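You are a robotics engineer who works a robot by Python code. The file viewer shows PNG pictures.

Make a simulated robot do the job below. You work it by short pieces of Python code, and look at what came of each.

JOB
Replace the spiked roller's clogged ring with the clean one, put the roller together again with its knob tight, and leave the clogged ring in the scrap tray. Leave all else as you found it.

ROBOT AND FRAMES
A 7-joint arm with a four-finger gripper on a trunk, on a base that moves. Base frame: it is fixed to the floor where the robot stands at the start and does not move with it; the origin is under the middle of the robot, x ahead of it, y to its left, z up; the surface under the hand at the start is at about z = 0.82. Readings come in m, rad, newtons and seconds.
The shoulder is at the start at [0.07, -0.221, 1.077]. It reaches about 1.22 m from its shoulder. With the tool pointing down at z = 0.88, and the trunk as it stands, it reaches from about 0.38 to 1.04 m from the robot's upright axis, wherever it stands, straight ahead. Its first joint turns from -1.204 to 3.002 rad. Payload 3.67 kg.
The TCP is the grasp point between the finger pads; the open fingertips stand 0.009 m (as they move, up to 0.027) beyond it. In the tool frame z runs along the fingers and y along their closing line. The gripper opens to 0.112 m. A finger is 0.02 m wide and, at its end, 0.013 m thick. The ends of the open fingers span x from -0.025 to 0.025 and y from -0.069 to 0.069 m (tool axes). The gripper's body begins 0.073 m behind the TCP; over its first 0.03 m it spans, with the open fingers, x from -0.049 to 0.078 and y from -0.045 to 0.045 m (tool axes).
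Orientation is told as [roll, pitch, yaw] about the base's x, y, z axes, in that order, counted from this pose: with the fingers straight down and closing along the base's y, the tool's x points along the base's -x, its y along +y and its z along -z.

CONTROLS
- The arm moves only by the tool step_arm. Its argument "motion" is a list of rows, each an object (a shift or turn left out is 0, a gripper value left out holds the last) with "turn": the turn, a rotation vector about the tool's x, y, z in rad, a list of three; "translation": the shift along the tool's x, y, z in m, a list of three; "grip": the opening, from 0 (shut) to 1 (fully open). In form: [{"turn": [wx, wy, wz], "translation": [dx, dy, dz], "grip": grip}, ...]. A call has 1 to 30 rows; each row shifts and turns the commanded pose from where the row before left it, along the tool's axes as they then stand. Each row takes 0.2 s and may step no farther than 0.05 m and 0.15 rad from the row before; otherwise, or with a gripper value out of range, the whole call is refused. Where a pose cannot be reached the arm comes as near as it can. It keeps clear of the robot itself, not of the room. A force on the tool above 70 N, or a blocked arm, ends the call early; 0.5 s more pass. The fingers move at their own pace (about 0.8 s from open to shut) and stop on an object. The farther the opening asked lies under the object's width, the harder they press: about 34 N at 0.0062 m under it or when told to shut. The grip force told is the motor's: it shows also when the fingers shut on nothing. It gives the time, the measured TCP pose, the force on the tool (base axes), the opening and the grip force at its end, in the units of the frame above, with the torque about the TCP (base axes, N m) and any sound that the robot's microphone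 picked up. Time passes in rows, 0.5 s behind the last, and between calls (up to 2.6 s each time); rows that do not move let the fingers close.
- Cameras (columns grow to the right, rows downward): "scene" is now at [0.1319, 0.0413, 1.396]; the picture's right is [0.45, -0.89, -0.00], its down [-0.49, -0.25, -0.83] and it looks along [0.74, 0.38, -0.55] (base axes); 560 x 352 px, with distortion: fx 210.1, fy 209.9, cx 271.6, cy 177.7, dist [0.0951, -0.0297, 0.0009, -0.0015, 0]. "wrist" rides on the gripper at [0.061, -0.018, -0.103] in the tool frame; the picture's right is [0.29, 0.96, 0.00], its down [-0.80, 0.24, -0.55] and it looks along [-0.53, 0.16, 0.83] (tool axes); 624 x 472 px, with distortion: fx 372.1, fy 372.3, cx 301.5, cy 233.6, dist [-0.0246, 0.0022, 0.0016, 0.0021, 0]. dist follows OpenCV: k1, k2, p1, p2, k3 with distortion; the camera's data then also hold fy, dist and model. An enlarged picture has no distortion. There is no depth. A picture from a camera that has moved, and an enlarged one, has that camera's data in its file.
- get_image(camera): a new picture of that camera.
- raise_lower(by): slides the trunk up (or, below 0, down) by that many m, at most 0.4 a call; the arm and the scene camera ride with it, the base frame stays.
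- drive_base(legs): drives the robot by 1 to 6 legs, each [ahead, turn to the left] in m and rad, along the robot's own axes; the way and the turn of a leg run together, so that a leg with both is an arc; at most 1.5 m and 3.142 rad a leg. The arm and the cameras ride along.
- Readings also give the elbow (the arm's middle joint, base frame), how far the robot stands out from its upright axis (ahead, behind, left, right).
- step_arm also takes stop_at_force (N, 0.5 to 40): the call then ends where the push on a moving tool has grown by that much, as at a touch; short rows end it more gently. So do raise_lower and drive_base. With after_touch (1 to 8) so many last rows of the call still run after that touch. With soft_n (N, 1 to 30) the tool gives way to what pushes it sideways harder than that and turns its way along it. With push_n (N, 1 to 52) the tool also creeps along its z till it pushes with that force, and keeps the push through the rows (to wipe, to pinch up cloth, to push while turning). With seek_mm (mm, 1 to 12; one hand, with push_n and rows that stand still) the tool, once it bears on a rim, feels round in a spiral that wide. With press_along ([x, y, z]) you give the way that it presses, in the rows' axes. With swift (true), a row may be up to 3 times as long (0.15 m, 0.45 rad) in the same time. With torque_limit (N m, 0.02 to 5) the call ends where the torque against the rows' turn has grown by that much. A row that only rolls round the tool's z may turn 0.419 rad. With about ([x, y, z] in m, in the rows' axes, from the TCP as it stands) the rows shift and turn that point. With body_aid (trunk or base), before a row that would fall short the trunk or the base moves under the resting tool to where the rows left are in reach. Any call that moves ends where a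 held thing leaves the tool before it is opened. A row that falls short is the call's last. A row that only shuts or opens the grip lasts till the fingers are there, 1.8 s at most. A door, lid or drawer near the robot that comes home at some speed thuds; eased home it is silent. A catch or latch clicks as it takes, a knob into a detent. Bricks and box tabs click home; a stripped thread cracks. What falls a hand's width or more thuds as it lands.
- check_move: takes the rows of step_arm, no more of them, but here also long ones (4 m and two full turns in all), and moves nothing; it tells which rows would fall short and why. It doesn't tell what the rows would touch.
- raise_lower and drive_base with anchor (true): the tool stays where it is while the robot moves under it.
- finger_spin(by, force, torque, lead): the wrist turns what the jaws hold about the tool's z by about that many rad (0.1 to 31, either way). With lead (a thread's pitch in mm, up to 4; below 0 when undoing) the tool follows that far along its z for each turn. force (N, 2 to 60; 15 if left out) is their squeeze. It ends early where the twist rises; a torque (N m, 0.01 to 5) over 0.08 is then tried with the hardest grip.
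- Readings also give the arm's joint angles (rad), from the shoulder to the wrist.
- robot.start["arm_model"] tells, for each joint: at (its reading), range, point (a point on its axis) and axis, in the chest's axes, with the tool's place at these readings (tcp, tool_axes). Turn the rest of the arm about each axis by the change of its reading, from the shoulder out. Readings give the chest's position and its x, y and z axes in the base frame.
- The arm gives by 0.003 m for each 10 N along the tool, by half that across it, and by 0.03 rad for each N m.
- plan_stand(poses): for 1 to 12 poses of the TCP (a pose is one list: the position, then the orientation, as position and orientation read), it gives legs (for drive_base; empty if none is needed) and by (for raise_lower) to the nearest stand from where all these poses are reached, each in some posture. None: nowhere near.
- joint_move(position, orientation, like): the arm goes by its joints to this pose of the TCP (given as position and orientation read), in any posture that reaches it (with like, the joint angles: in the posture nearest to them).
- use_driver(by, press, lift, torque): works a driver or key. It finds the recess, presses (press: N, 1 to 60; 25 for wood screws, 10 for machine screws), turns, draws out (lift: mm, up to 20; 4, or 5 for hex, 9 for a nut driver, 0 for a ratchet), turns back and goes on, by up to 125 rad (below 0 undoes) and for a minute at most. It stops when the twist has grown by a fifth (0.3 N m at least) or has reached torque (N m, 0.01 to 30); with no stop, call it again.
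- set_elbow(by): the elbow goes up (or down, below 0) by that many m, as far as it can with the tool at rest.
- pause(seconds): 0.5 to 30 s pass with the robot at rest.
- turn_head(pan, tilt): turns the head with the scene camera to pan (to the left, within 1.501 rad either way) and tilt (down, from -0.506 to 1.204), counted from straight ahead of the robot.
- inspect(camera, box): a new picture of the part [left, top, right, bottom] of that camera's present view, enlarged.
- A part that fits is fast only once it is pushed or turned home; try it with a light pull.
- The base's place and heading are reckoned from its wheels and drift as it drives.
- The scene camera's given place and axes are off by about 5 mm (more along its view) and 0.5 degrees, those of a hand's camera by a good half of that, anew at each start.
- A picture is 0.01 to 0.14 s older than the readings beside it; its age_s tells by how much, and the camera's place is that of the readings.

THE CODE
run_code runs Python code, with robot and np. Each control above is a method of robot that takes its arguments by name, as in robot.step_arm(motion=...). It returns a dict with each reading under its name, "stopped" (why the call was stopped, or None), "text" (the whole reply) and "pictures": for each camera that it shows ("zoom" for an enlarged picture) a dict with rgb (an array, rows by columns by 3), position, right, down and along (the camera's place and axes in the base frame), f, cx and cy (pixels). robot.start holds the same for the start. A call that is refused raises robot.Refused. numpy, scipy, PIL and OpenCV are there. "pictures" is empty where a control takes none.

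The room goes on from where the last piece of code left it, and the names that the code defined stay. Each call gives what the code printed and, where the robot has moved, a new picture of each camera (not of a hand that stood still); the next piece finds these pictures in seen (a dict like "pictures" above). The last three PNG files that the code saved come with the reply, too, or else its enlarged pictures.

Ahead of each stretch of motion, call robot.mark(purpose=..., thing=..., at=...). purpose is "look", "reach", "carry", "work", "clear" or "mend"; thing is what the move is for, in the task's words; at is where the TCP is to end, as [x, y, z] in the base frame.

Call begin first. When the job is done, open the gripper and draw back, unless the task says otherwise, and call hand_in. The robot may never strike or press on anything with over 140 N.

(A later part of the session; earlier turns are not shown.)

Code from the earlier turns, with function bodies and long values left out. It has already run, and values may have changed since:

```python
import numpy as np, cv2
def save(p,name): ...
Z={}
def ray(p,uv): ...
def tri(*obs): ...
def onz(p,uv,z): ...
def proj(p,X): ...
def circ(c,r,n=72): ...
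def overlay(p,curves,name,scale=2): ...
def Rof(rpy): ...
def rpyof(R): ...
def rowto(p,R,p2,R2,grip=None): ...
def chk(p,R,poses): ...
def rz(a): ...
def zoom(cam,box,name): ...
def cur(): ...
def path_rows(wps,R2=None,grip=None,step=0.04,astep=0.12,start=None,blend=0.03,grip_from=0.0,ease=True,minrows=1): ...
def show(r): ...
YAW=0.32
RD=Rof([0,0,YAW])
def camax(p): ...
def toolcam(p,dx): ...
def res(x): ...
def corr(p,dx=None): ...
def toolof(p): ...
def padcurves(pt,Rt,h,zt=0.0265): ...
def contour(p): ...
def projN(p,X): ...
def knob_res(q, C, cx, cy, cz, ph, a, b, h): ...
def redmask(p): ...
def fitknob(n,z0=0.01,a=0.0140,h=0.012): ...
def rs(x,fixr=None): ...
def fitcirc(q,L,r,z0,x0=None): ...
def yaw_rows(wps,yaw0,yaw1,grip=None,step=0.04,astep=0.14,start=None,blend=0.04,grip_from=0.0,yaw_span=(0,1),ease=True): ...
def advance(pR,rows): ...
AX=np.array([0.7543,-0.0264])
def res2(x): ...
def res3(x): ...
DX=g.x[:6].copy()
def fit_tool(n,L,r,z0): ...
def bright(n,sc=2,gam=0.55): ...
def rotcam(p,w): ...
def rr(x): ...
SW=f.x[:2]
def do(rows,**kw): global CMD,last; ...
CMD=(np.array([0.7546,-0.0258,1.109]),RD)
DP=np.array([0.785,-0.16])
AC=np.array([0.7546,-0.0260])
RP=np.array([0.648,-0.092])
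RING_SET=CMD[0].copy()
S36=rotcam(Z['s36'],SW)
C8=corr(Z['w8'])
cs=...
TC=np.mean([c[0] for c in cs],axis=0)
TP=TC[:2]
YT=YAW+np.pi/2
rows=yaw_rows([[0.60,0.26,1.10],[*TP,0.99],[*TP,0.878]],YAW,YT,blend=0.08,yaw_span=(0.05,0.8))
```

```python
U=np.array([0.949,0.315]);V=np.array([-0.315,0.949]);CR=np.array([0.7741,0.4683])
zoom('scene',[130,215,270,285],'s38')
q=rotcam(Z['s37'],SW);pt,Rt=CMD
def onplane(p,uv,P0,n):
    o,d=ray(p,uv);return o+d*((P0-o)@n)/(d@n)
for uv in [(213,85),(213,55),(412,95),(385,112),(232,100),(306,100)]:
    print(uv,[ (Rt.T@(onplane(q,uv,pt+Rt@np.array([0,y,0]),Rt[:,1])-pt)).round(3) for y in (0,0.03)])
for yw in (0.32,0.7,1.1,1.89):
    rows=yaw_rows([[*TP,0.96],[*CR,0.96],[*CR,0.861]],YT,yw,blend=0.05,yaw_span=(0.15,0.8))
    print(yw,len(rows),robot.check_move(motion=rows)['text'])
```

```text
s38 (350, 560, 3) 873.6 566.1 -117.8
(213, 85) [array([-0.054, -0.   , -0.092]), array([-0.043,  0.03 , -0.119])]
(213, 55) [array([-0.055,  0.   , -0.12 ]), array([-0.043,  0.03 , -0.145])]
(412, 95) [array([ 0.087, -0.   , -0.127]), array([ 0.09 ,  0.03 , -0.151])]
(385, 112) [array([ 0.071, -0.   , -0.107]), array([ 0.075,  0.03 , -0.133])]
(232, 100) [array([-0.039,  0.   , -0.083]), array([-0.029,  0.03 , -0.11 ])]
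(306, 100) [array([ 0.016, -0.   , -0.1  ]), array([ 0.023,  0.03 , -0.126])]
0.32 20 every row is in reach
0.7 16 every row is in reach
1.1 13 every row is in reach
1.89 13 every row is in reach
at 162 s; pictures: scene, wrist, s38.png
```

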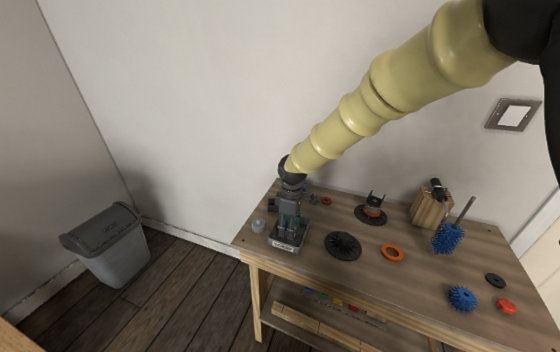

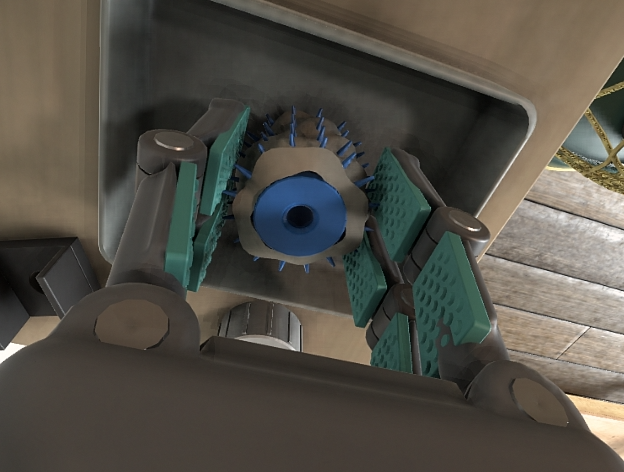

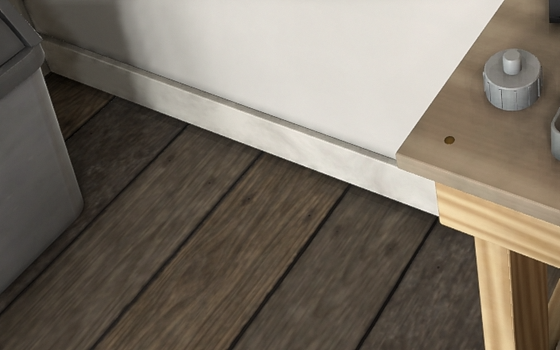

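```python
print([round((onz(rotcam(Z['s38'],SW),uv,0)[:2]-CR)@U,3) for uv in [(113,95),(262,152),(437,217)]])
robot.mark(purpose='clear',thing="clogged ring",at=[*TP,0.93])
do([{'grip':0.62}])
robot.mark(purpose='reach',thing="clean ring",at=[*CR,0.861])
rows=yaw_rows([[*TP,0.965],[*CR,0.965],[*CR,0.915]],YT,YAW,blend=0.05,yaw_span=(0.16,0.85),grip=0.66,grip_from=0.3)
do(rows)
zoom('wrist',[200,70,400,240],'w44')
print(toolof(Z['w44'])[0],rpyof(toolof(Z['w44'])[1]))
```

```text
[np.float64(0.089), np.float64(0.085), np.float64(0.085)]
t 163.0 pos [0.5432, 0.357, 0.8679] ori [0.006, -0.001, 1.896] F [-0.2, 0.1, 0.6] M [0.0, 0.0, 0.01] open 0.0688 gf 0.1 stopped None
    mean force: [0.2, -0.3, 0.55]
    joint angles: [2.412, -0.264, 0.698, 1.744, -0.429, -0.724, -0.641]
    joints allow a turn about the tool's z of: [0.0, -2.793]
   cmd [0.5449 0.3568 0.8682] [0.    0.    1.891]
t 167.3 pos [0.7722, 0.469, 0.9147] ori [0.005, -0.001, 0.323] F [0.1, 0.2, 0.2] M [-0.02, 0.02, 0.02] open 0.0738 gf 0.0 stopped None
    joint angles: [2.03, -0.321, 0.689, 0.878, -0.508, -1.229, 0.688]
    joints allow a turn about the tool's z of: [1.222, -3.84]
   cmd [0.7741 0.4683 0.915 ] [0.   0.   0.32]
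w44 (471, 624, 3) 1021.6 317.0 453.4
[0.77125096 0.46840537 0.91541205] [0.00387523 0.00107646 0.32320834]
at 167 s; pictures: scene, wrist, w44.png
```

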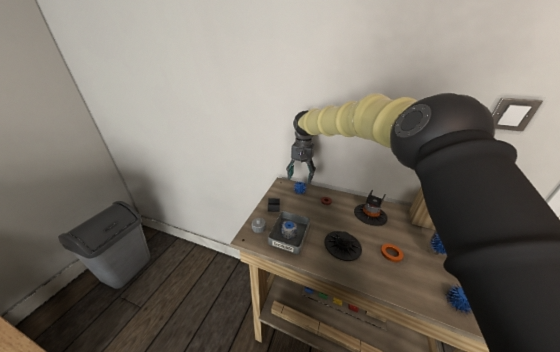

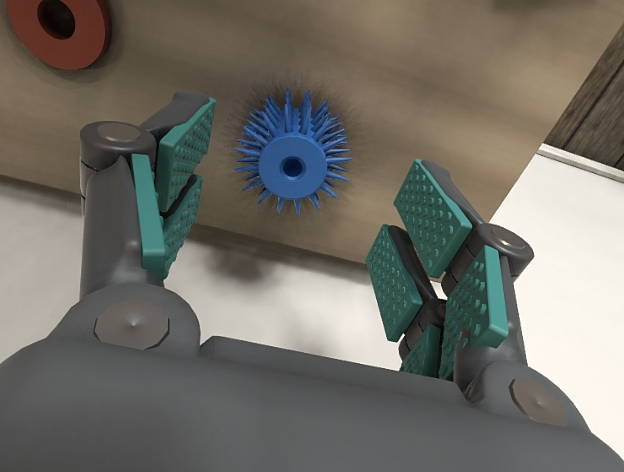

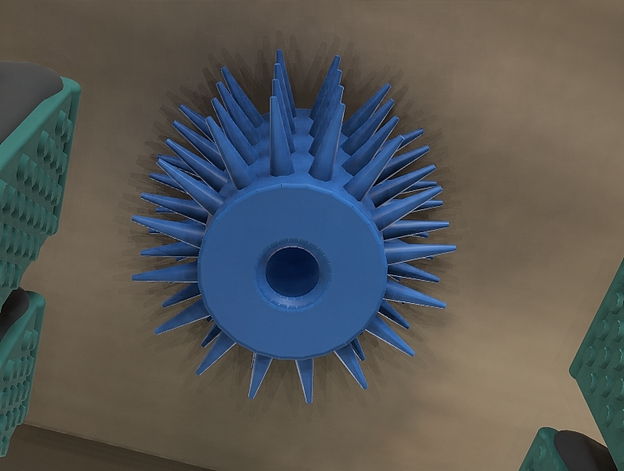

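```python
c,e=fit_tool('w44',[(292,184),(240,198),(205,240),(200,285),(220,332),(262,356),(315,358),(365,328),(386,272),(372,225),(335,193)],0.0155,0.05);print(c,e)
q=toolcam(Z['w44'],DX);print([onz(q,(293,274),z).round(4) for z in (0.050,0.0515,0.053)])
c=onz(q,(293,274),0.0515)
tgt=CMD[0]+CMD[1]@np.array([c[0],c[1]+0.0003,0]);tgt[2]=0.8612;print(tgt)
do(yaw_rows([tgt],YAW,YAW,step=0.02))
zoom('wrist',[180,110,420,330],'w45')
```

```text
[-0.0042 -0.0022  0.0502] 0.19
[array([-0.0036, -0.0023,  0.05  ]), array([-0.0042, -0.0021,  0.0515]), array([-0.0049, -0.0019,  0.053 ])]
[0.77866279 0.46791968 0.8612    ]
t 168.8 pos [0.7776, 0.4684, 0.8594] ori [0.005, -0.001, 0.323] F [0.4, -0.6, -0.1] M [-0.01, 0.03, 0.02] open 0.0738 gf 0.0 stopped None
    joint angles: [1.965, -0.33, 0.665, 0.871, -0.532, -1.178, 0.691]
    joints allow a turn about the tool's z of: [2.269, -3.84]
   cmd [0.7787 0.4679 0.8612] [0.   0.   0.32]
w45 (471, 624, 3) 792.0 315.9 265.2
at 169 s; pictures: scene, wrist, w45.png
```

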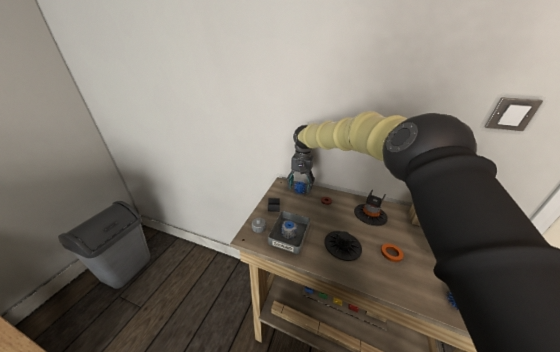

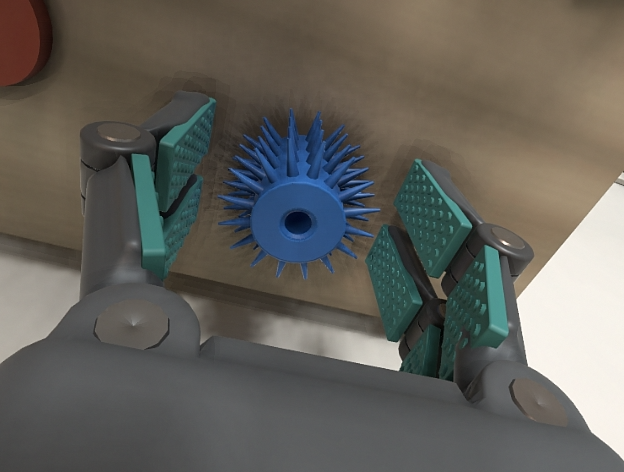

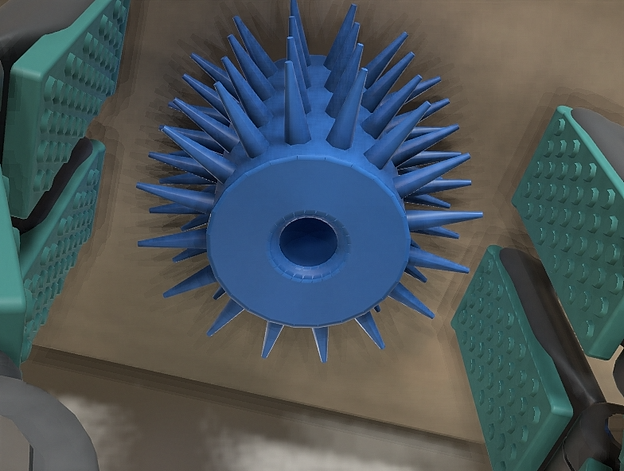

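```python
do([{'grip':0.41}])
zoom('wrist',[180,110,420,330],'w46')
robot.mark(purpose='carry',thing="clean ring",at=[*AX,0.9995])
p=CMD[0]
rows=yaw_rows([[p[0]-0.003,p[1],0.99],[0.757,0.10,1.13],[*AC,1.13],[*AC,1.112]],YAW,YAW,blend=0.06)
print(len(rows),robot.check_move(motion=rows)['text'])
do(rows)
zoom('wrist',[180,110,420,330],'w47')
zoom('wrist',[180,30,420,290],'w48')
zoom('scene',[462,168,502,212],'s39')
print(toolof(Z['w47'])[0],rpyof(toolof(Z['w47'])[1]))
```

```text
t 169.5 pos [0.7778, 0.4685, 0.8591] ori [0.005, -0.001, 0.325] F [-0.3, -0.8, 0.9] M [0.06, -0.02, 0.04] open 0.0524 gf 26.5 stopped None
    mean force: [-0.12, -0.29, 0.02]
    joint angles: [1.965, -0.33, 0.665, 0.869, -0.532, -1.18, 0.689]
    joints allow a turn about the tool's z of: [2.269, -3.84]
   cmd [0.7787 0.4679 0.8612] [0.   0.   0.32]
w46 (471, 624, 3) 792.0 315.9 265.2
19 every row is in reach
t 173.8 pos [0.7558, -0.0254, 1.1116] ori [0.005, -0.001, 0.325] F [0.6, 0.1, 0.3] M [-0.01, -0.01, 0.03] open 0.0524 gf 26.3 stopped None
    joint angles: [2.623, 0.454, 0.532, 1.721, -0.663, -1.213, 0.487]
    joints allow a turn about the tool's z of: [3.316, -3.84]
   cmd [ 0.7546 -0.026   1.112 ] [0.   0.   0.32]
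w47 (471, 624, 3) 792.0 315.9 265.2
w48 (471, 624, 3) 666.9 315.6 369.8
s39 (350, 560, 3) 1758.7 -1384.6 78.5
[ 0.75463233 -0.02640068  1.11217717] [0.004206   0.00165132 0.32457463]
at 174 s; pictures: scene, wrist, w47.png, w48.png, s39.png
```

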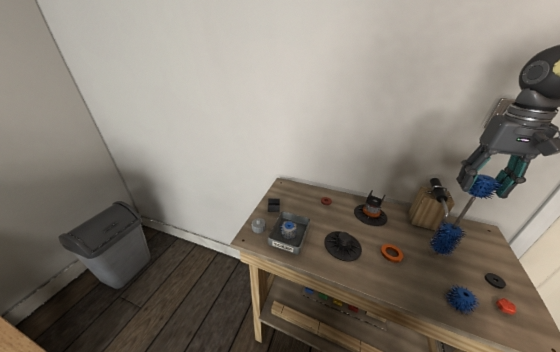

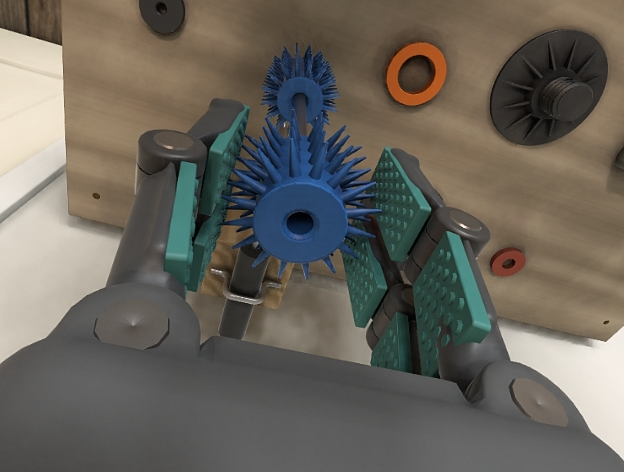

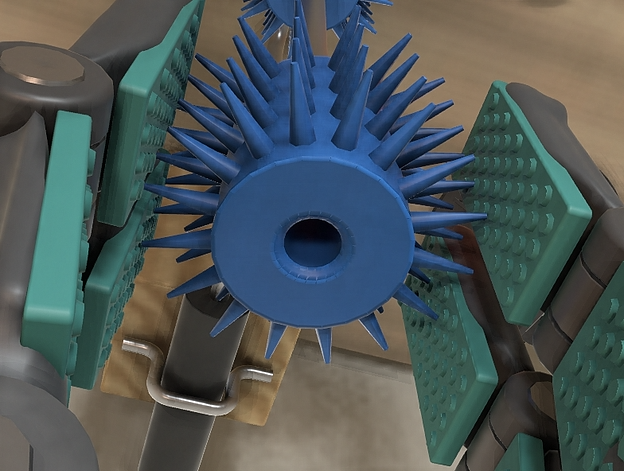

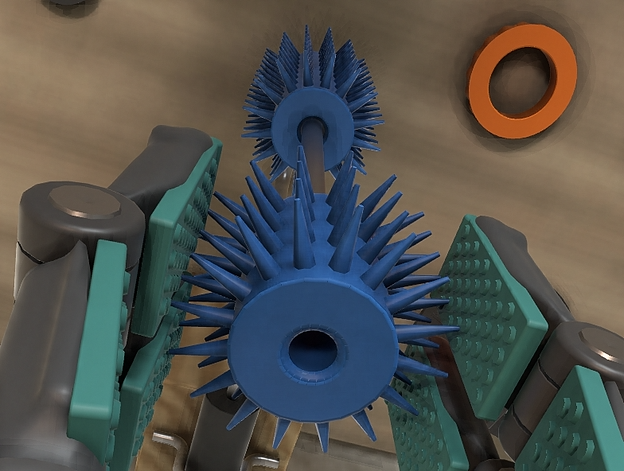

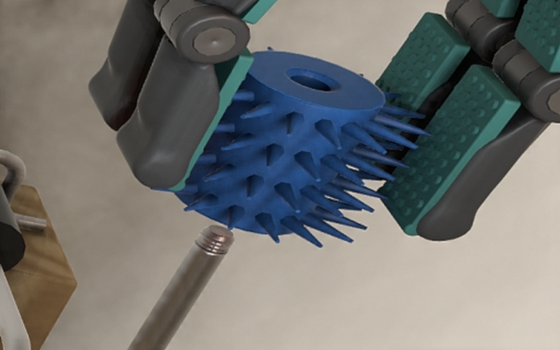

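```python
for n,uv in (('w42',(311,121)),('w48',(311,119))):
    P=onz(corr(Z[n]),uv,0.9575);pt,Rt=toolof(Z[n]);print(n,P.round(4),(Rt.T@(P-pt)).round(4))
print(fit_tool('w47',[(312,157),(256,171),(219,210),(212,253),(236,298),(281,323),(337,325),(387,298),(413,252),(408,208),(374,172)],0.0155,0))
do([{'translation':[0,0,0.004]}]*2+[{'translation':[0,0,0.002]}]*6+[{'translation':[0,0,0.005]}]*19,stop_at_force=5)
zoom('wrist',[180,110,420,330],'w49')
zoom('scene',[430,175,520,255],'s40')
```

```text
w42 [ 0.7522 -0.0279  0.9575] [ 0.002  -0.0012  0.1627]
w48 [ 0.7506 -0.0291  0.9575] [ 0.0045 -0.0019  0.1547]
(array([ 0.0003, -0.0001, -0.0023]), np.float64(0.14))
t 180.0 pos [0.7548, -0.0262, 0.9962] ori [0.007, -0.001, 0.325] F [-0.2, 0.0, 1.6] M [0.04, 0.01, 0.02] open 0.0524 gf 26.8 stopped stopped in row 27: the force on the tool changed by as much as was asked; the commanded pose now lies on the row's line, as far along as the tool got
    joint angles: [2.524, 0.445, 0.478, 1.813, -0.74, -1.023, 0.538]
    joints allow a turn about the tool's z of: [3.316, -3.84]
    stopped in row 27: the force on the tool changed by as much as was asked; the commanded pose now lies on the row's line, as far along as the tool got
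   cmd [ 0.7546 -0.026   0.9962] [0.   0.   0.32]
w49 (471, 624, 3) 792.0 315.9 265.2
s40 (350, 560, 3) 960.9 -598.7 12.5
at 180 s; pictures: scene, wrist, w49.png, s40.png
```

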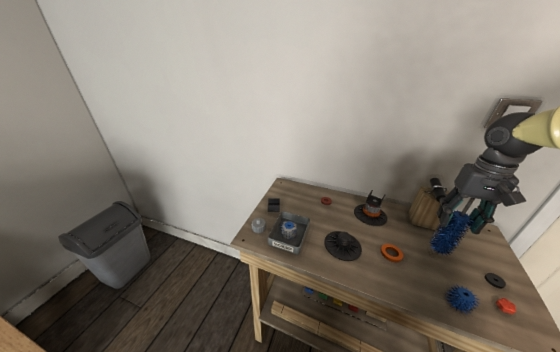

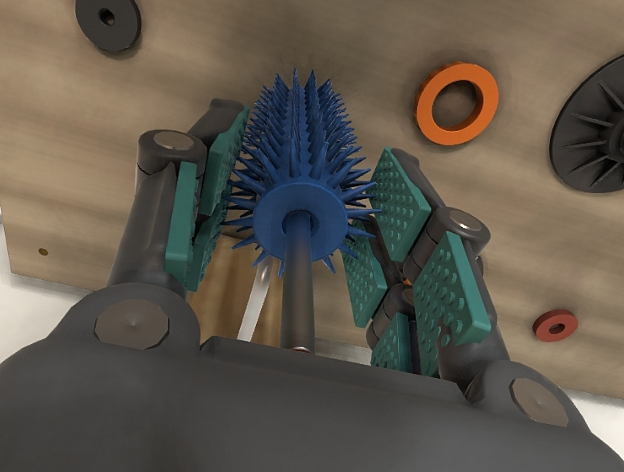

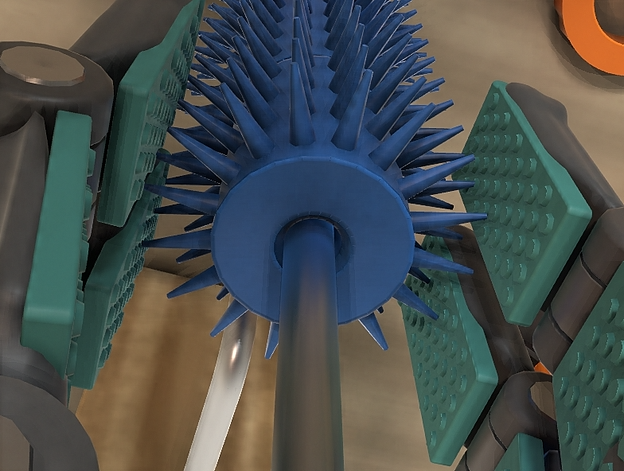

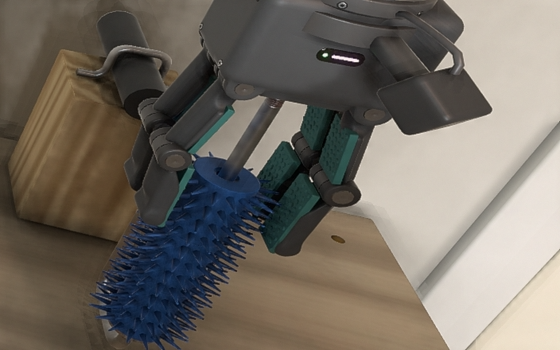

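```python
robot.mark(purpose='clear',thing="clean ring",at=[*AX,1.11])
do([{'grip':0.66}])
zoom('wrist',[180,110,420,330],'w50')
robot.mark(purpose='reach',thing="roller's top ring",at=[*RP,0.861])
T=RING_SET+RD@np.array([0,-0.0006,0]);T[2]=0.8612
rows=yaw_rows([[*AC,1.125],[T[0],T[1],1.125],T],YAW,YAW,blend=0.035)
print(len(rows),robot.check_move(motion=rows)['text'])
do(rows)
zoom('wrist',[180,110,420,330],'w51')
```

```text
t 180.5 pos [0.755, -0.0265, 0.9958] ori [0.007, -0.001, 0.325] F [0.6, -0.1, -0.4] M [0.03, 0.06, -0.01] open 0.074 gf 0.0 stopped None
    mean force: [-0.13, -0.02, 0.46]
    joint angles: [2.522, 0.447, 0.478, 1.813, -0.74, -1.023, 0.538]
    joints allow a turn about the tool's z of: [3.316, -3.84]
   cmd [ 0.7546 -0.026   0.9962] [0.   0.   0.32]
w50 (471, 624, 3) 792.0 315.9 265.2
15 every row is in reach
t 184.0 pos [0.6498, -0.0932, 0.8615] ori [0.007, -0.001, 0.323] F [-0.8, 0.3, -0.4] M [0.0, -0.03, 0.02] open 0.074 gf 0.2 stopped None
    joint angles: [2.527, 0.501, 0.3, 2.149, -0.977, -0.71, 0.723]
    joints allow a turn about the tool's z of: [3.665, -3.84]
   cmd [ 0.6482 -0.0926  0.8612] [0.   0.   0.32]
w51 (471, 624, 3) 792.0 315.9 265.2
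at 184 s; pictures: scene, wrist, w50.png, w51.png
```

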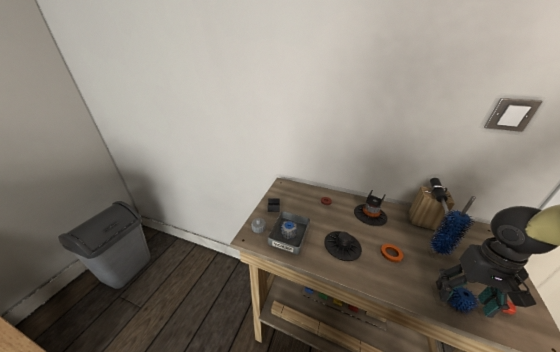

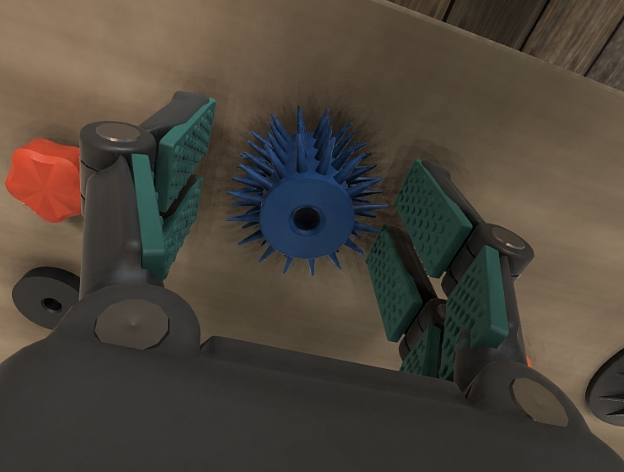

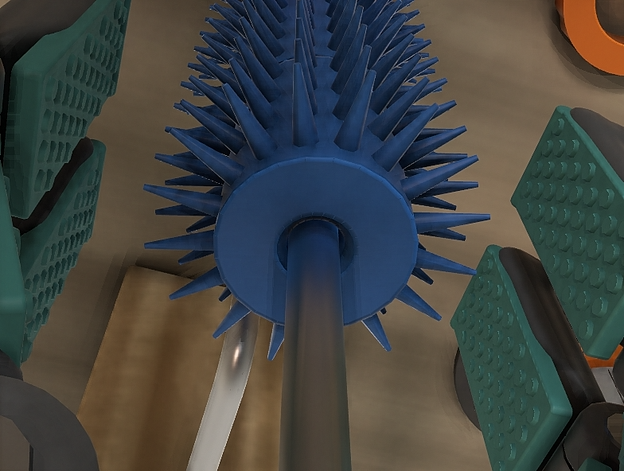

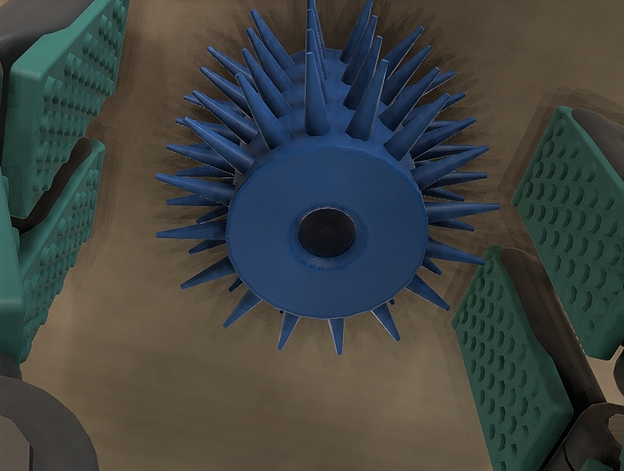

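```python
c,e=fit_tool('w51',[(328,148),(272,162),(235,201),(228,244),(252,290),(297,315),(352,317),(402,290),(428,244),(423,199),(389,163)],0.0155,0);print(c,e)
q=toolcam(Z['w51'],DX);c=onz(q,(327,238),-0.0008);print(c, onz(q,(313,243),-0.0012))
do([{'translation':[float(c[0]-0.0002),float(c[1]+0.0002),0],'grip':0.56},{'grip':0.41}])
zoom('wrist',[180,110,420,330],'w52')
robot.mark(purpose='carry',thing="roller's top ring",at=[*AX,1.042])
p=CMD[0]
rows=yaw_rows([[p[0],p[1],1.135],[*AC,1.135],[*AC,1.112]],YAW,YAW,blend=0.04)
do(rows)
zoom('wrist',[180,110,420,330],'w53')
zoom('wrist',[180,50,420,290],'w54')
zoom('scene',[462,168,502,212],'s41')
print(toolof(Z['w53'])[0],rpyof(toolof(Z['w53'])[1]))
```

```text
[ 0.0018  0.0019 -0.0013] 0.1
[ 0.00167523  0.00176369 -0.0008    ] [ 0.00041207 -0.0001107  -0.0012    ]
t 184.9 pos [0.6466, -0.0908, 0.862] ori [0.003, -0.003, 0.323] F [0.8, -0.8, -2.3] M [-0.01, -0.03, 0.03] open 0.0516 gf 25.4 stopped None
    joint angles: [2.531, 0.492, 0.298, 2.154, -0.979, -0.705, 0.731]
    joints allow a turn about the tool's z of: [3.665, -4.014]
   cmd [ 0.6462 -0.0912  0.8612] [0.   0.   0.32]
w52 (471, 624, 3) 792.0 315.9 265.2
t 187.9 pos [0.7549, -0.0258, 1.1122] ori [-0.001, -0.003, 0.328] F [0.7, 0.5, -0.6] M [-0.04, -0.02, -0.01] open 0.0516 gf 25.6 stopped None
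    joint angles: [2.627, 0.45, 0.529, 1.717, -0.661, -1.215, 0.483]
    joints allow a turn about the tool's z of: [3.316, -3.84]
   cmd [ 0.7546 -0.026   1.112 ] [0.   0.   0.32]
w53 (471, 624, 3) 792.0 315.9 265.2
w54 (471, 624, 3) 723.4 315.8 361.2
s41 (350, 560, 3) 1758.7 -1384.6 78.5
[ 0.75652395 -0.02594173  1.11340252] [1.11068833e-03 2.63156709e-04 3.23042546e-01]
at 188 s; pictures: scene, wrist, w53.png, w54.png, s41.png
```

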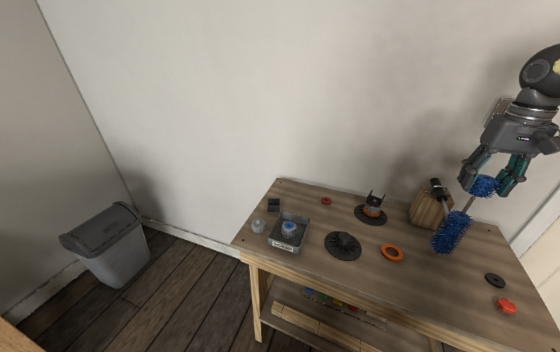

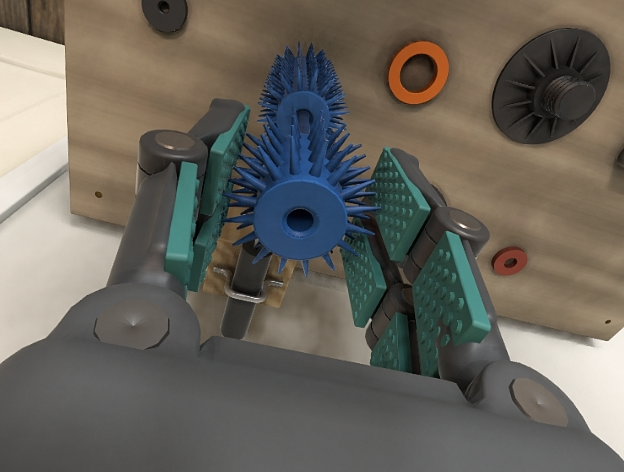

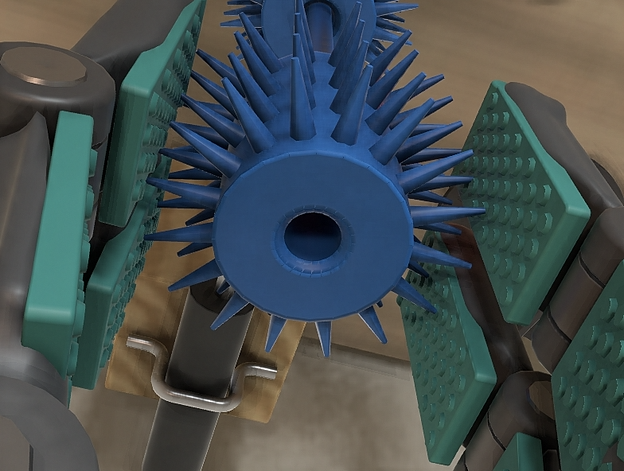

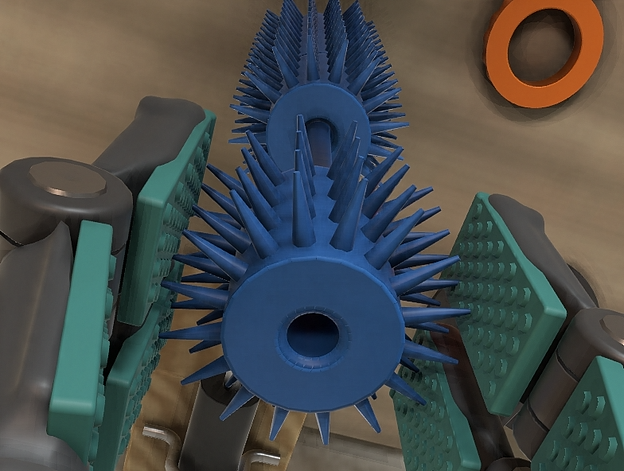

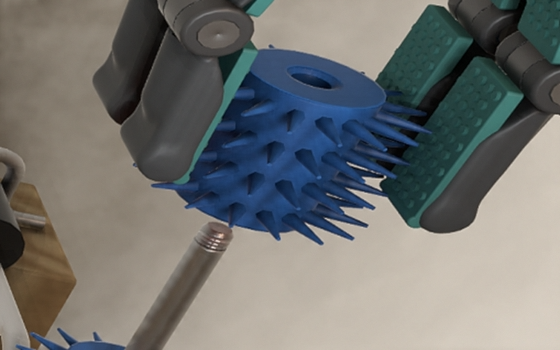

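```python
do([{'translation':[0.0004,0.00015,0.004]}]*2+[{'translation':[0,0,0.002]}]*5+[{'translation':[0,0,0.005]}]*10+[{'translation':[0,0,0.002]}]*4,stop_at_force=5)
zoom('wrist',[180,110,420,330],'w55')
zoom('scene',[440,170,520,240],'s42')
```

```text
t 192.4 pos [0.7555, -0.0267, 1.0429] ori [0.001, -0.003, 0.326] F [2.2, -1.6, 1.5] M [-0.04, -0.02, -0.01] open 0.0516 gf 25.8 stopped stopped in row 20: the force on the tool changed by as much as was asked; the commanded pose now lies on the row's line, as far along as the tool got
    joint angles: [2.573, 0.445, 0.494, 1.784, -0.703, -1.094, 0.515]
    joints allow a turn about the tool's z of: [3.316, -3.84]
    stopped in row 20: the force on the tool changed by as much as was asked; the commanded pose now lies on the row's line, as far along as the tool got
   cmd [ 0.7538 -0.026   1.0429] [0.   0.   0.32]
w55 (471, 624, 3) 792.0 315.9 265.2
s42 (350, 560, 3) 1100.4 -751.1 39.2
at 192 s; pictures: scene, wrist, w55.png, s42.png
```

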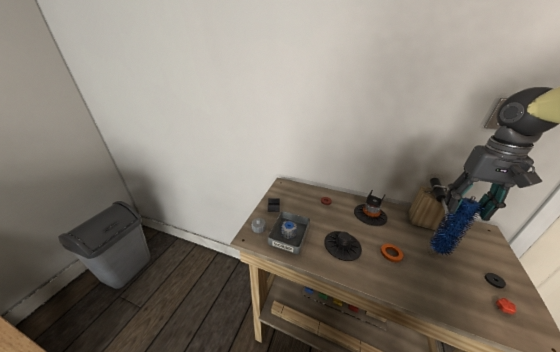

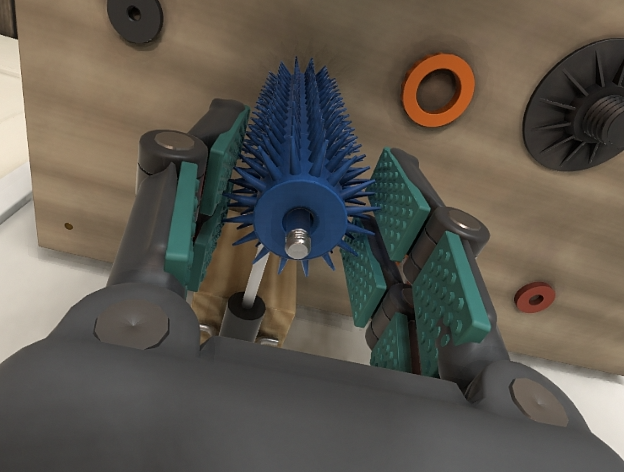

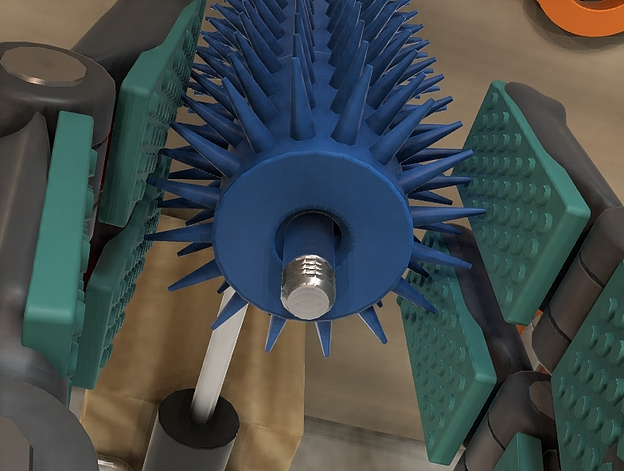

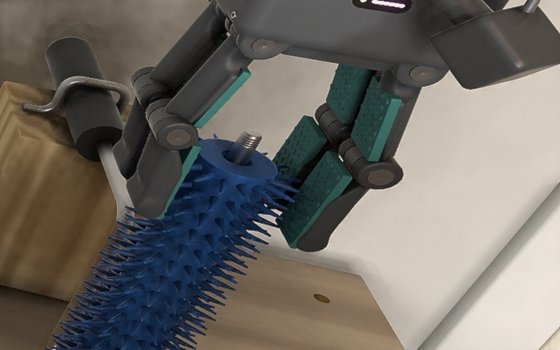

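```python
robot.mark(purpose='clear',thing="roller's top ring",at=[*AX,1.11])
do([{'grip':0.64}])
robot.mark(purpose='reach',thing="roller's end disc",at=[*DP,0.848])
p=CMD[0];T=np.array([0.7848,-0.161,0.862])
rows=yaw_rows([[p[0],p[1],1.125],[T[0],T[1],1.115],T],YAW,YAW,blend=0.04,grip=0.46,grip_from=0.35)
print(len(rows),robot.check_move(motion=rows)['text'])
do(rows)
zoom('wrist',[215,120,395,280],'w56')
```

```text
t 193.1 pos [0.755, -0.0262, 1.0425] ori [0.001, -0.003, 0.326] F [0.2, -0.3, -0.1] M [0.02, 0.01, 0.02] open 0.0717 gf 0.1 stopped None
    mean force: [0.72, -0.6, 0.43]
    joint angles: [2.571, 0.445, 0.494, 1.785, -0.703, -1.093, 0.515]
    joints allow a turn about the tool's z of: [3.316, -3.84]
   cmd [ 0.7538 -0.026   1.0429] [0.   0.   0.32]
14 every row is in reach
t 196.4 pos [0.7859, -0.1617, 0.8632] ori [0.001, -0.001, 0.328] F [0.1, 0.2, 0.7] M [-0.01, -0.01, 0.0] open 0.0517 gf 0.2 stopped None
    joint angles: [2.41, 0.607, 0.319, 1.833, -0.923, -0.873, 0.449]
    joints allow a turn about the tool's z of: [3.84, -3.665]
   cmd [ 0.7848 -0.161   0.862 ] [0.   0.   0.32]
w56 (471, 624, 3) 1091.0 302.1 334.9
at 196 s; pictures: scene, wrist, w56.png
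```

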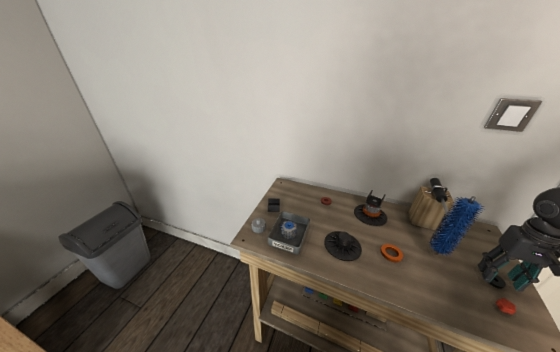

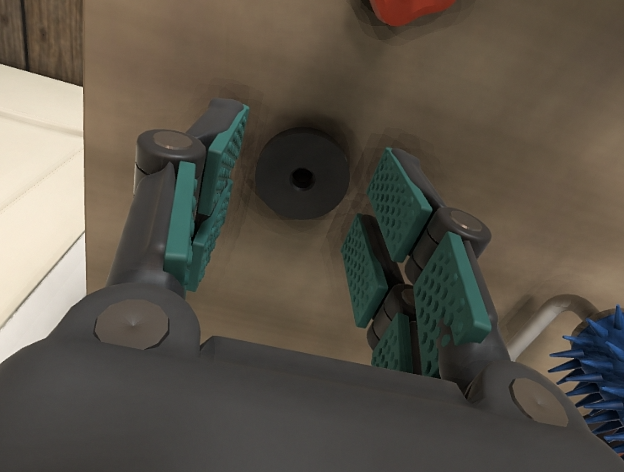

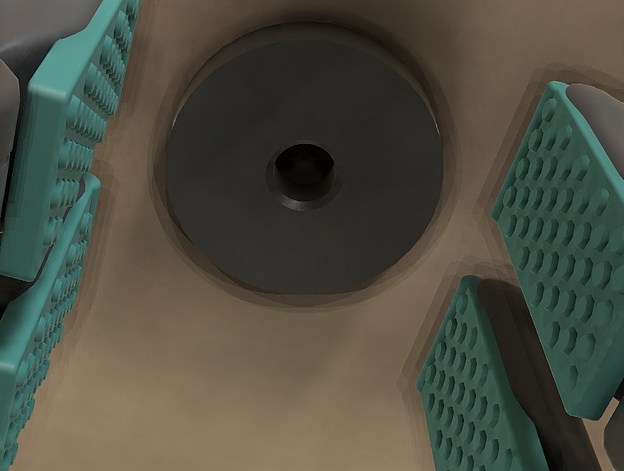

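```python
c,e=fit_tool('w56',[(305,41),(245,54),(192,97),(167,170),(180,232),(235,280),(305,296),(375,278),(425,232),(443,165),(422,100),(370,56)],0.0197,0.036);print(c,e)
q=toolcam(Z['w56'],DX);print(onz(q,(304,175),0.0363),onz(toolcam(Z['w33'],DX),(296,216),0.0208))
c=onz(q,(304,175),0.0363);d=c-onz(toolcam(Z['w33'],DX),(296,216),0.0208)
tgt=CMD[0]+CMD[1]@np.array([d[0],d[1],0]);tgt[2]=0.8476
do(yaw_rows([tgt],YAW,YAW,step=0.006))
zoom('wrist',[215,120,395,280],'w57')
```

```text
[-0.0016  0.0015  0.0362] 0.17
[-0.00119942  0.0013183   0.0363    ] [-2.2160858e-05 -2.2574329e-04  2.0800000e-02]
t 197.7 pos [0.7858, -0.1577, 0.8478] ori [0.001, -0.001, 0.328] F [-1.0, 0.1, -0.2] M [0.01, 0.03, 0.03] open 0.0517 gf 0.1 stopped None
    joint angles: [2.388, 0.597, 0.314, 1.831, -0.93, -0.848, 0.454]
    joints allow a turn about the tool's z of: [3.84, -3.665]
   cmd [ 0.7854 -0.1592  0.8476] [0.   0.   0.32]
w57 (471, 624, 3) 1091.0 302.1 334.9
at 198 s; pictures: scene, wrist, w57.png
```

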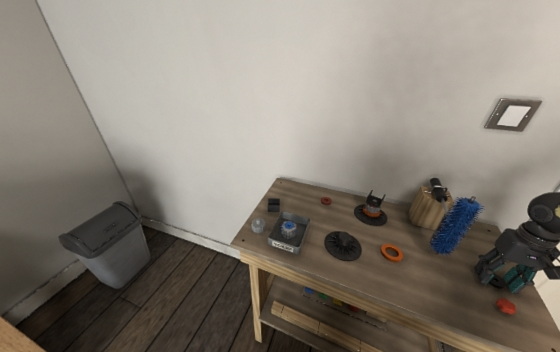

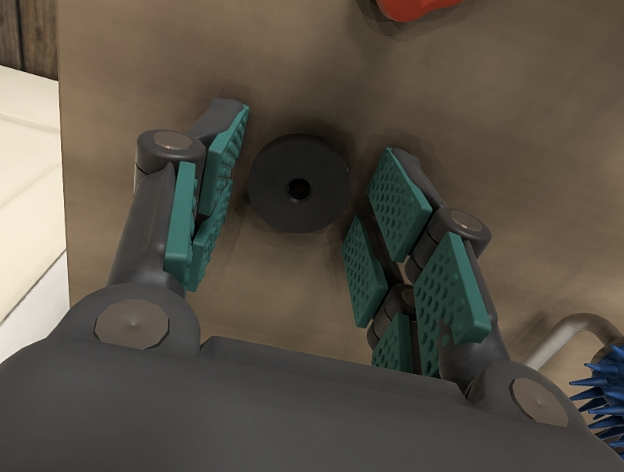

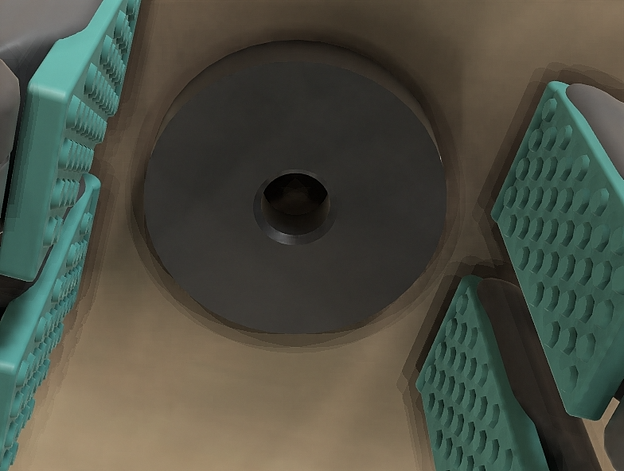

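```python
do([{'translation':[0.001,-0.0003,0],'grip':0.41},{'grip':0.0}])
zoom('wrist',[215,120,395,280],'w58')
robot.mark(purpose='carry',thing="roller's end disc",at=[*AX,1.0725])
p=CMD[0];AC2=np.array([0.7542,-0.026])
rows=yaw_rows([[p[0],p[1],1.12],[*AC2,1.12],[*AC2,1.098]],YAW,YAW,blend=0.05)
do(rows)
zoom('wrist',[215,120,395,280],'w59')
zoom('wrist',[215,70,395,260],'w60')
zoom('scene',[450,165,515,215],'s43')
print(toolof(Z['w59'])[0],rpyof(toolof(Z['w59'])[1]))
```

```text
t 198.7 pos [0.7849, -0.1606, 0.8471] ori [0.004, 0.001, 0.326] F [0.2, -0.4, 1.1] M [0.03, 0.01, -0.05] open 0.0368 gf 33.6 stopped None
    joint angles: [2.389, 0.599, 0.312, 1.833, -0.929, -0.846, 0.452]
    joints allow a turn about the tool's z of: [3.84, -3.665]
   cmd [ 0.7846 -0.1598  0.8476] [0.   0.   0.32]
w58 (471, 624, 3) 1091.0 302.1 334.9
t 201.8 pos [0.7548, -0.0265, 1.0984] ori [0.004, 0.001, 0.326] F [-0.5, -0.5, -0.3] M [0.0, 0.03, 0.01] open 0.0368 gf 33.7 stopped None
    joint angles: [2.62, 0.447, 0.515, 1.737, -0.661, -1.187, 0.485]
    joints allow a turn about the tool's z of: [3.316, -3.84]
   cmd [ 0.7542 -0.026   1.098 ] [0.   0.   0.32]
w59 (471, 624, 3) 1091.0 302.1 334.9
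w60 (471, 624, 3) 916.0 303.9 406.1
s43 (350, 560, 3) 1540.6 -1181.4 89.5
[ 0.75498002 -0.02669809  1.09930137] [0.00274908 0.0008718  0.32133443]
at 202 s; pictures: scene, wrist, w59.png, w60.png, s43.png
```

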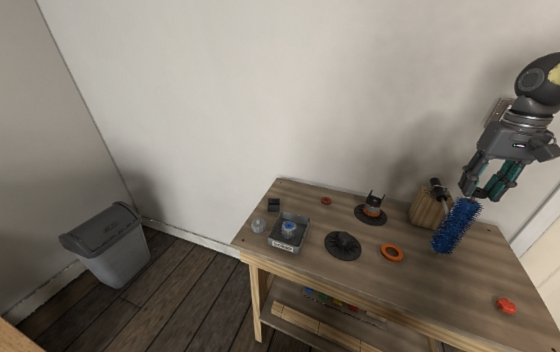

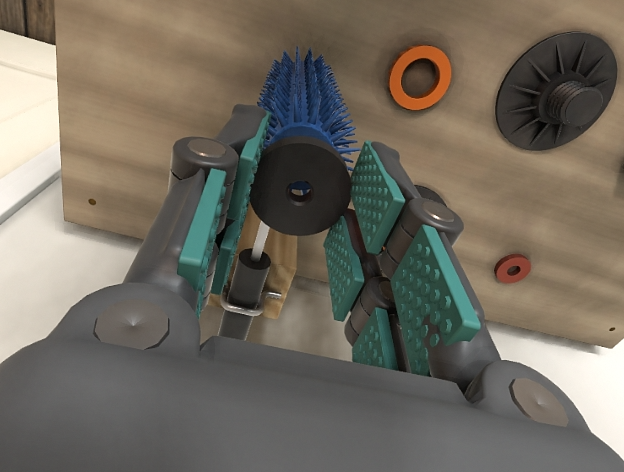

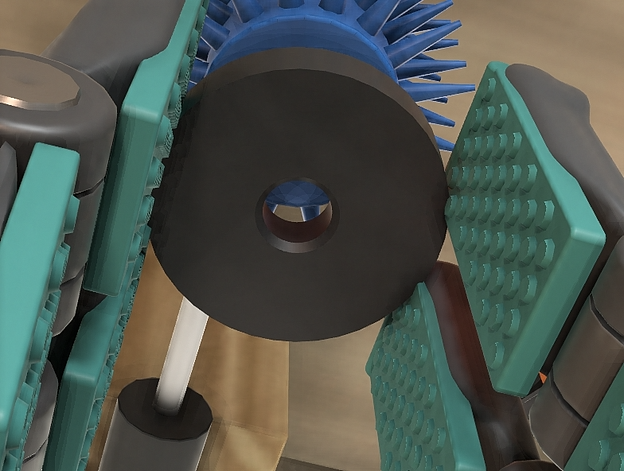

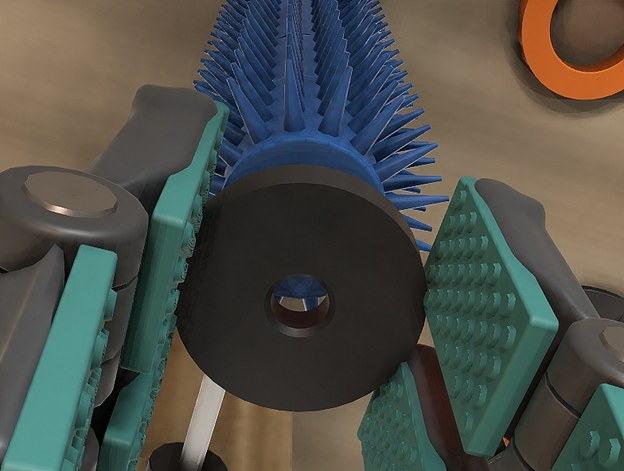

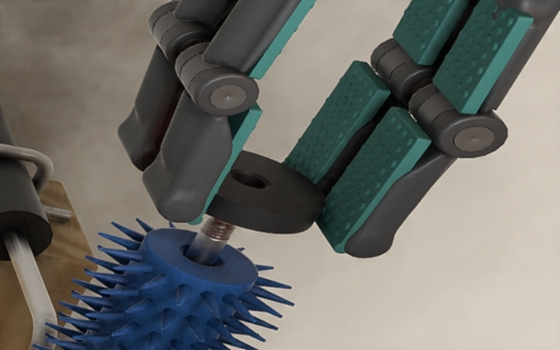

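```python
do([{'translation':[0,0,0.003]}]*2+[{'translation':[0,0,0.002]}]*12,stop_at_force=4)
zoom('wrist',[215,120,395,280],'w61')
zoom('scene',[445,175,510,220],'s44')
```

```text
t 205.1 pos [0.7535, -0.0261, 1.0731] ori [0.002, 0.001, 0.326] F [2.4, -1.3, 1.7] M [-0.05, -0.01, 0.02] open 0.0368 gf 33.9 stopped stopped in row 14: the force on the tool changed by as much as was asked; the commanded pose now lies on the row's line, as far along as the tool got
    joint angles: [2.602, 0.442, 0.497, 1.759, -0.672, -1.14, 0.492]
    joints allow a turn about the tool's z of: [3.316, -3.84]
    stopped in row 14: the force on the tool changed by as much as was asked; the commanded pose now lies on the row's line, as far along as the tool got
   cmd [ 0.7542 -0.026   1.0731] [0.   0.   0.32]
w61 (471, 624, 3) 1091.0 302.1 334.9
s44 (350, 560, 3) 1707.1 -1302.8 22.3
at 205 s; pictures: scene, wrist, w61.png, s44.png
```

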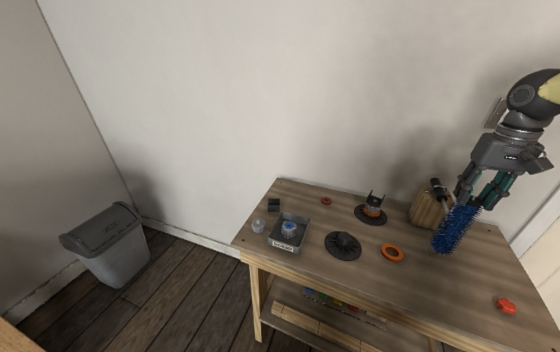

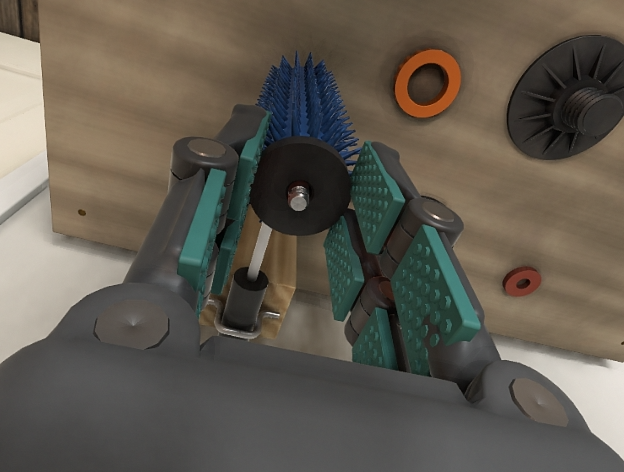

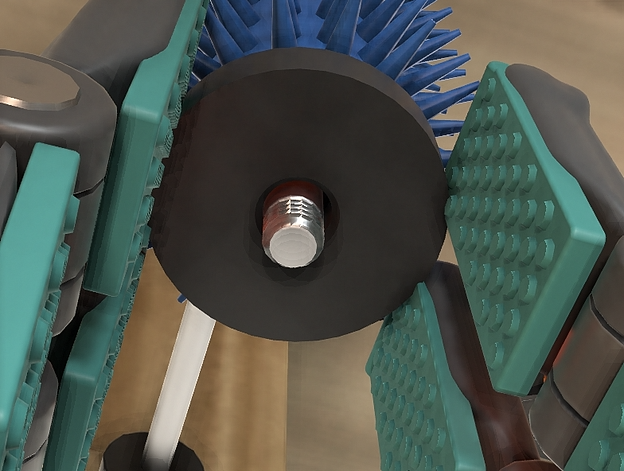

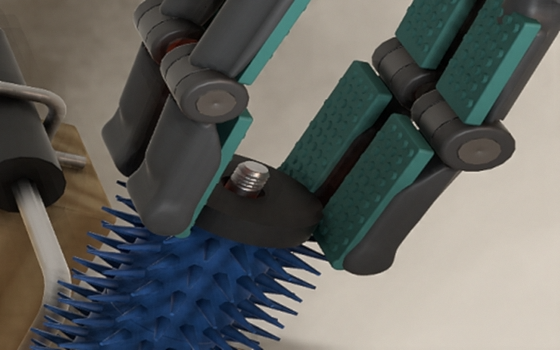

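```python
robot.mark(purpose='clear',thing="roller's end disc",at=[*AX,1.11])
do([{'grip':0.44}])
zoom('wrist',[215,120,395,280],'w62')
robot.mark(purpose='reach',thing="roller's knob",at=[0.7066,-0.1755,0.8495])
p=CMD[0];T=np.array([0.7062,-0.1755,0.873])
rows=yaw_rows([[p[0],p[1],1.122],[T[0],T[1],1.115],T],YAW,YAW,blend=0.04)
do(rows)
zoom('wrist',[215,110,395,270],'w63')
x=fitknob('w63',0.034,a=0.0152);x0=fitknob('w21',0.01,a=0.0152);x1=fitknob('w13',0.007,a=0.0152)
```

```text
t 205.7 pos [0.753, -0.0256, 1.0727] ori [0.002, 0.001, 0.326] F [-0.6, 0.3, -0.3] M [-0.01, -0.01, 0.0] open 0.0493 gf 0.1 stopped None
    mean force: [0.53, -0.52, 0.5]
    joint angles: [2.602, 0.44, 0.499, 1.761, -0.672, -1.14, 0.494]
    joints allow a turn about the tool's z of: [3.316, -3.84]
   cmd [ 0.7542 -0.026   1.0731] [0.   0.   0.32]
w62 (471, 624, 3) 1091.0 302.1 334.9
t 208.8 pos [0.7075, -0.1744, 0.8738] ori [0.002, 0.001, 0.326] F [0.3, 0.3, -0.4] M [0.01, 0.03, 0.0] open 0.0493 gf 0.1 stopped None
    joint angles: [2.546, 0.644, 0.244, 2.033, -0.99, -0.831, 0.545]
    joints allow a turn about the tool's z of: [3.84, -3.665]
   cmd [ 0.7062 -0.1755  0.873 ] [0.   0.   0.32]
w63 (471, 624, 3) 1090.5 302.2 364.4
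w63 [ 0.0014 -0.0014  0.0335  0.6226] 0.16 [ 0.7073 -0.1778  0.841 ]
w21 [ 5.000e-04 -7.000e-04  9.500e-03  6.173e-01] 0.25 [ 0.7066 -0.1768  0.8386]
w13 [ 8.0000e-04 -9.0000e-04  6.7000e-03  1.2572e+00] 0.1 [ 0.7549 -0.0273  1.0748]
at 209 s; pictures: scene, wrist, w62.png, w63.png
```

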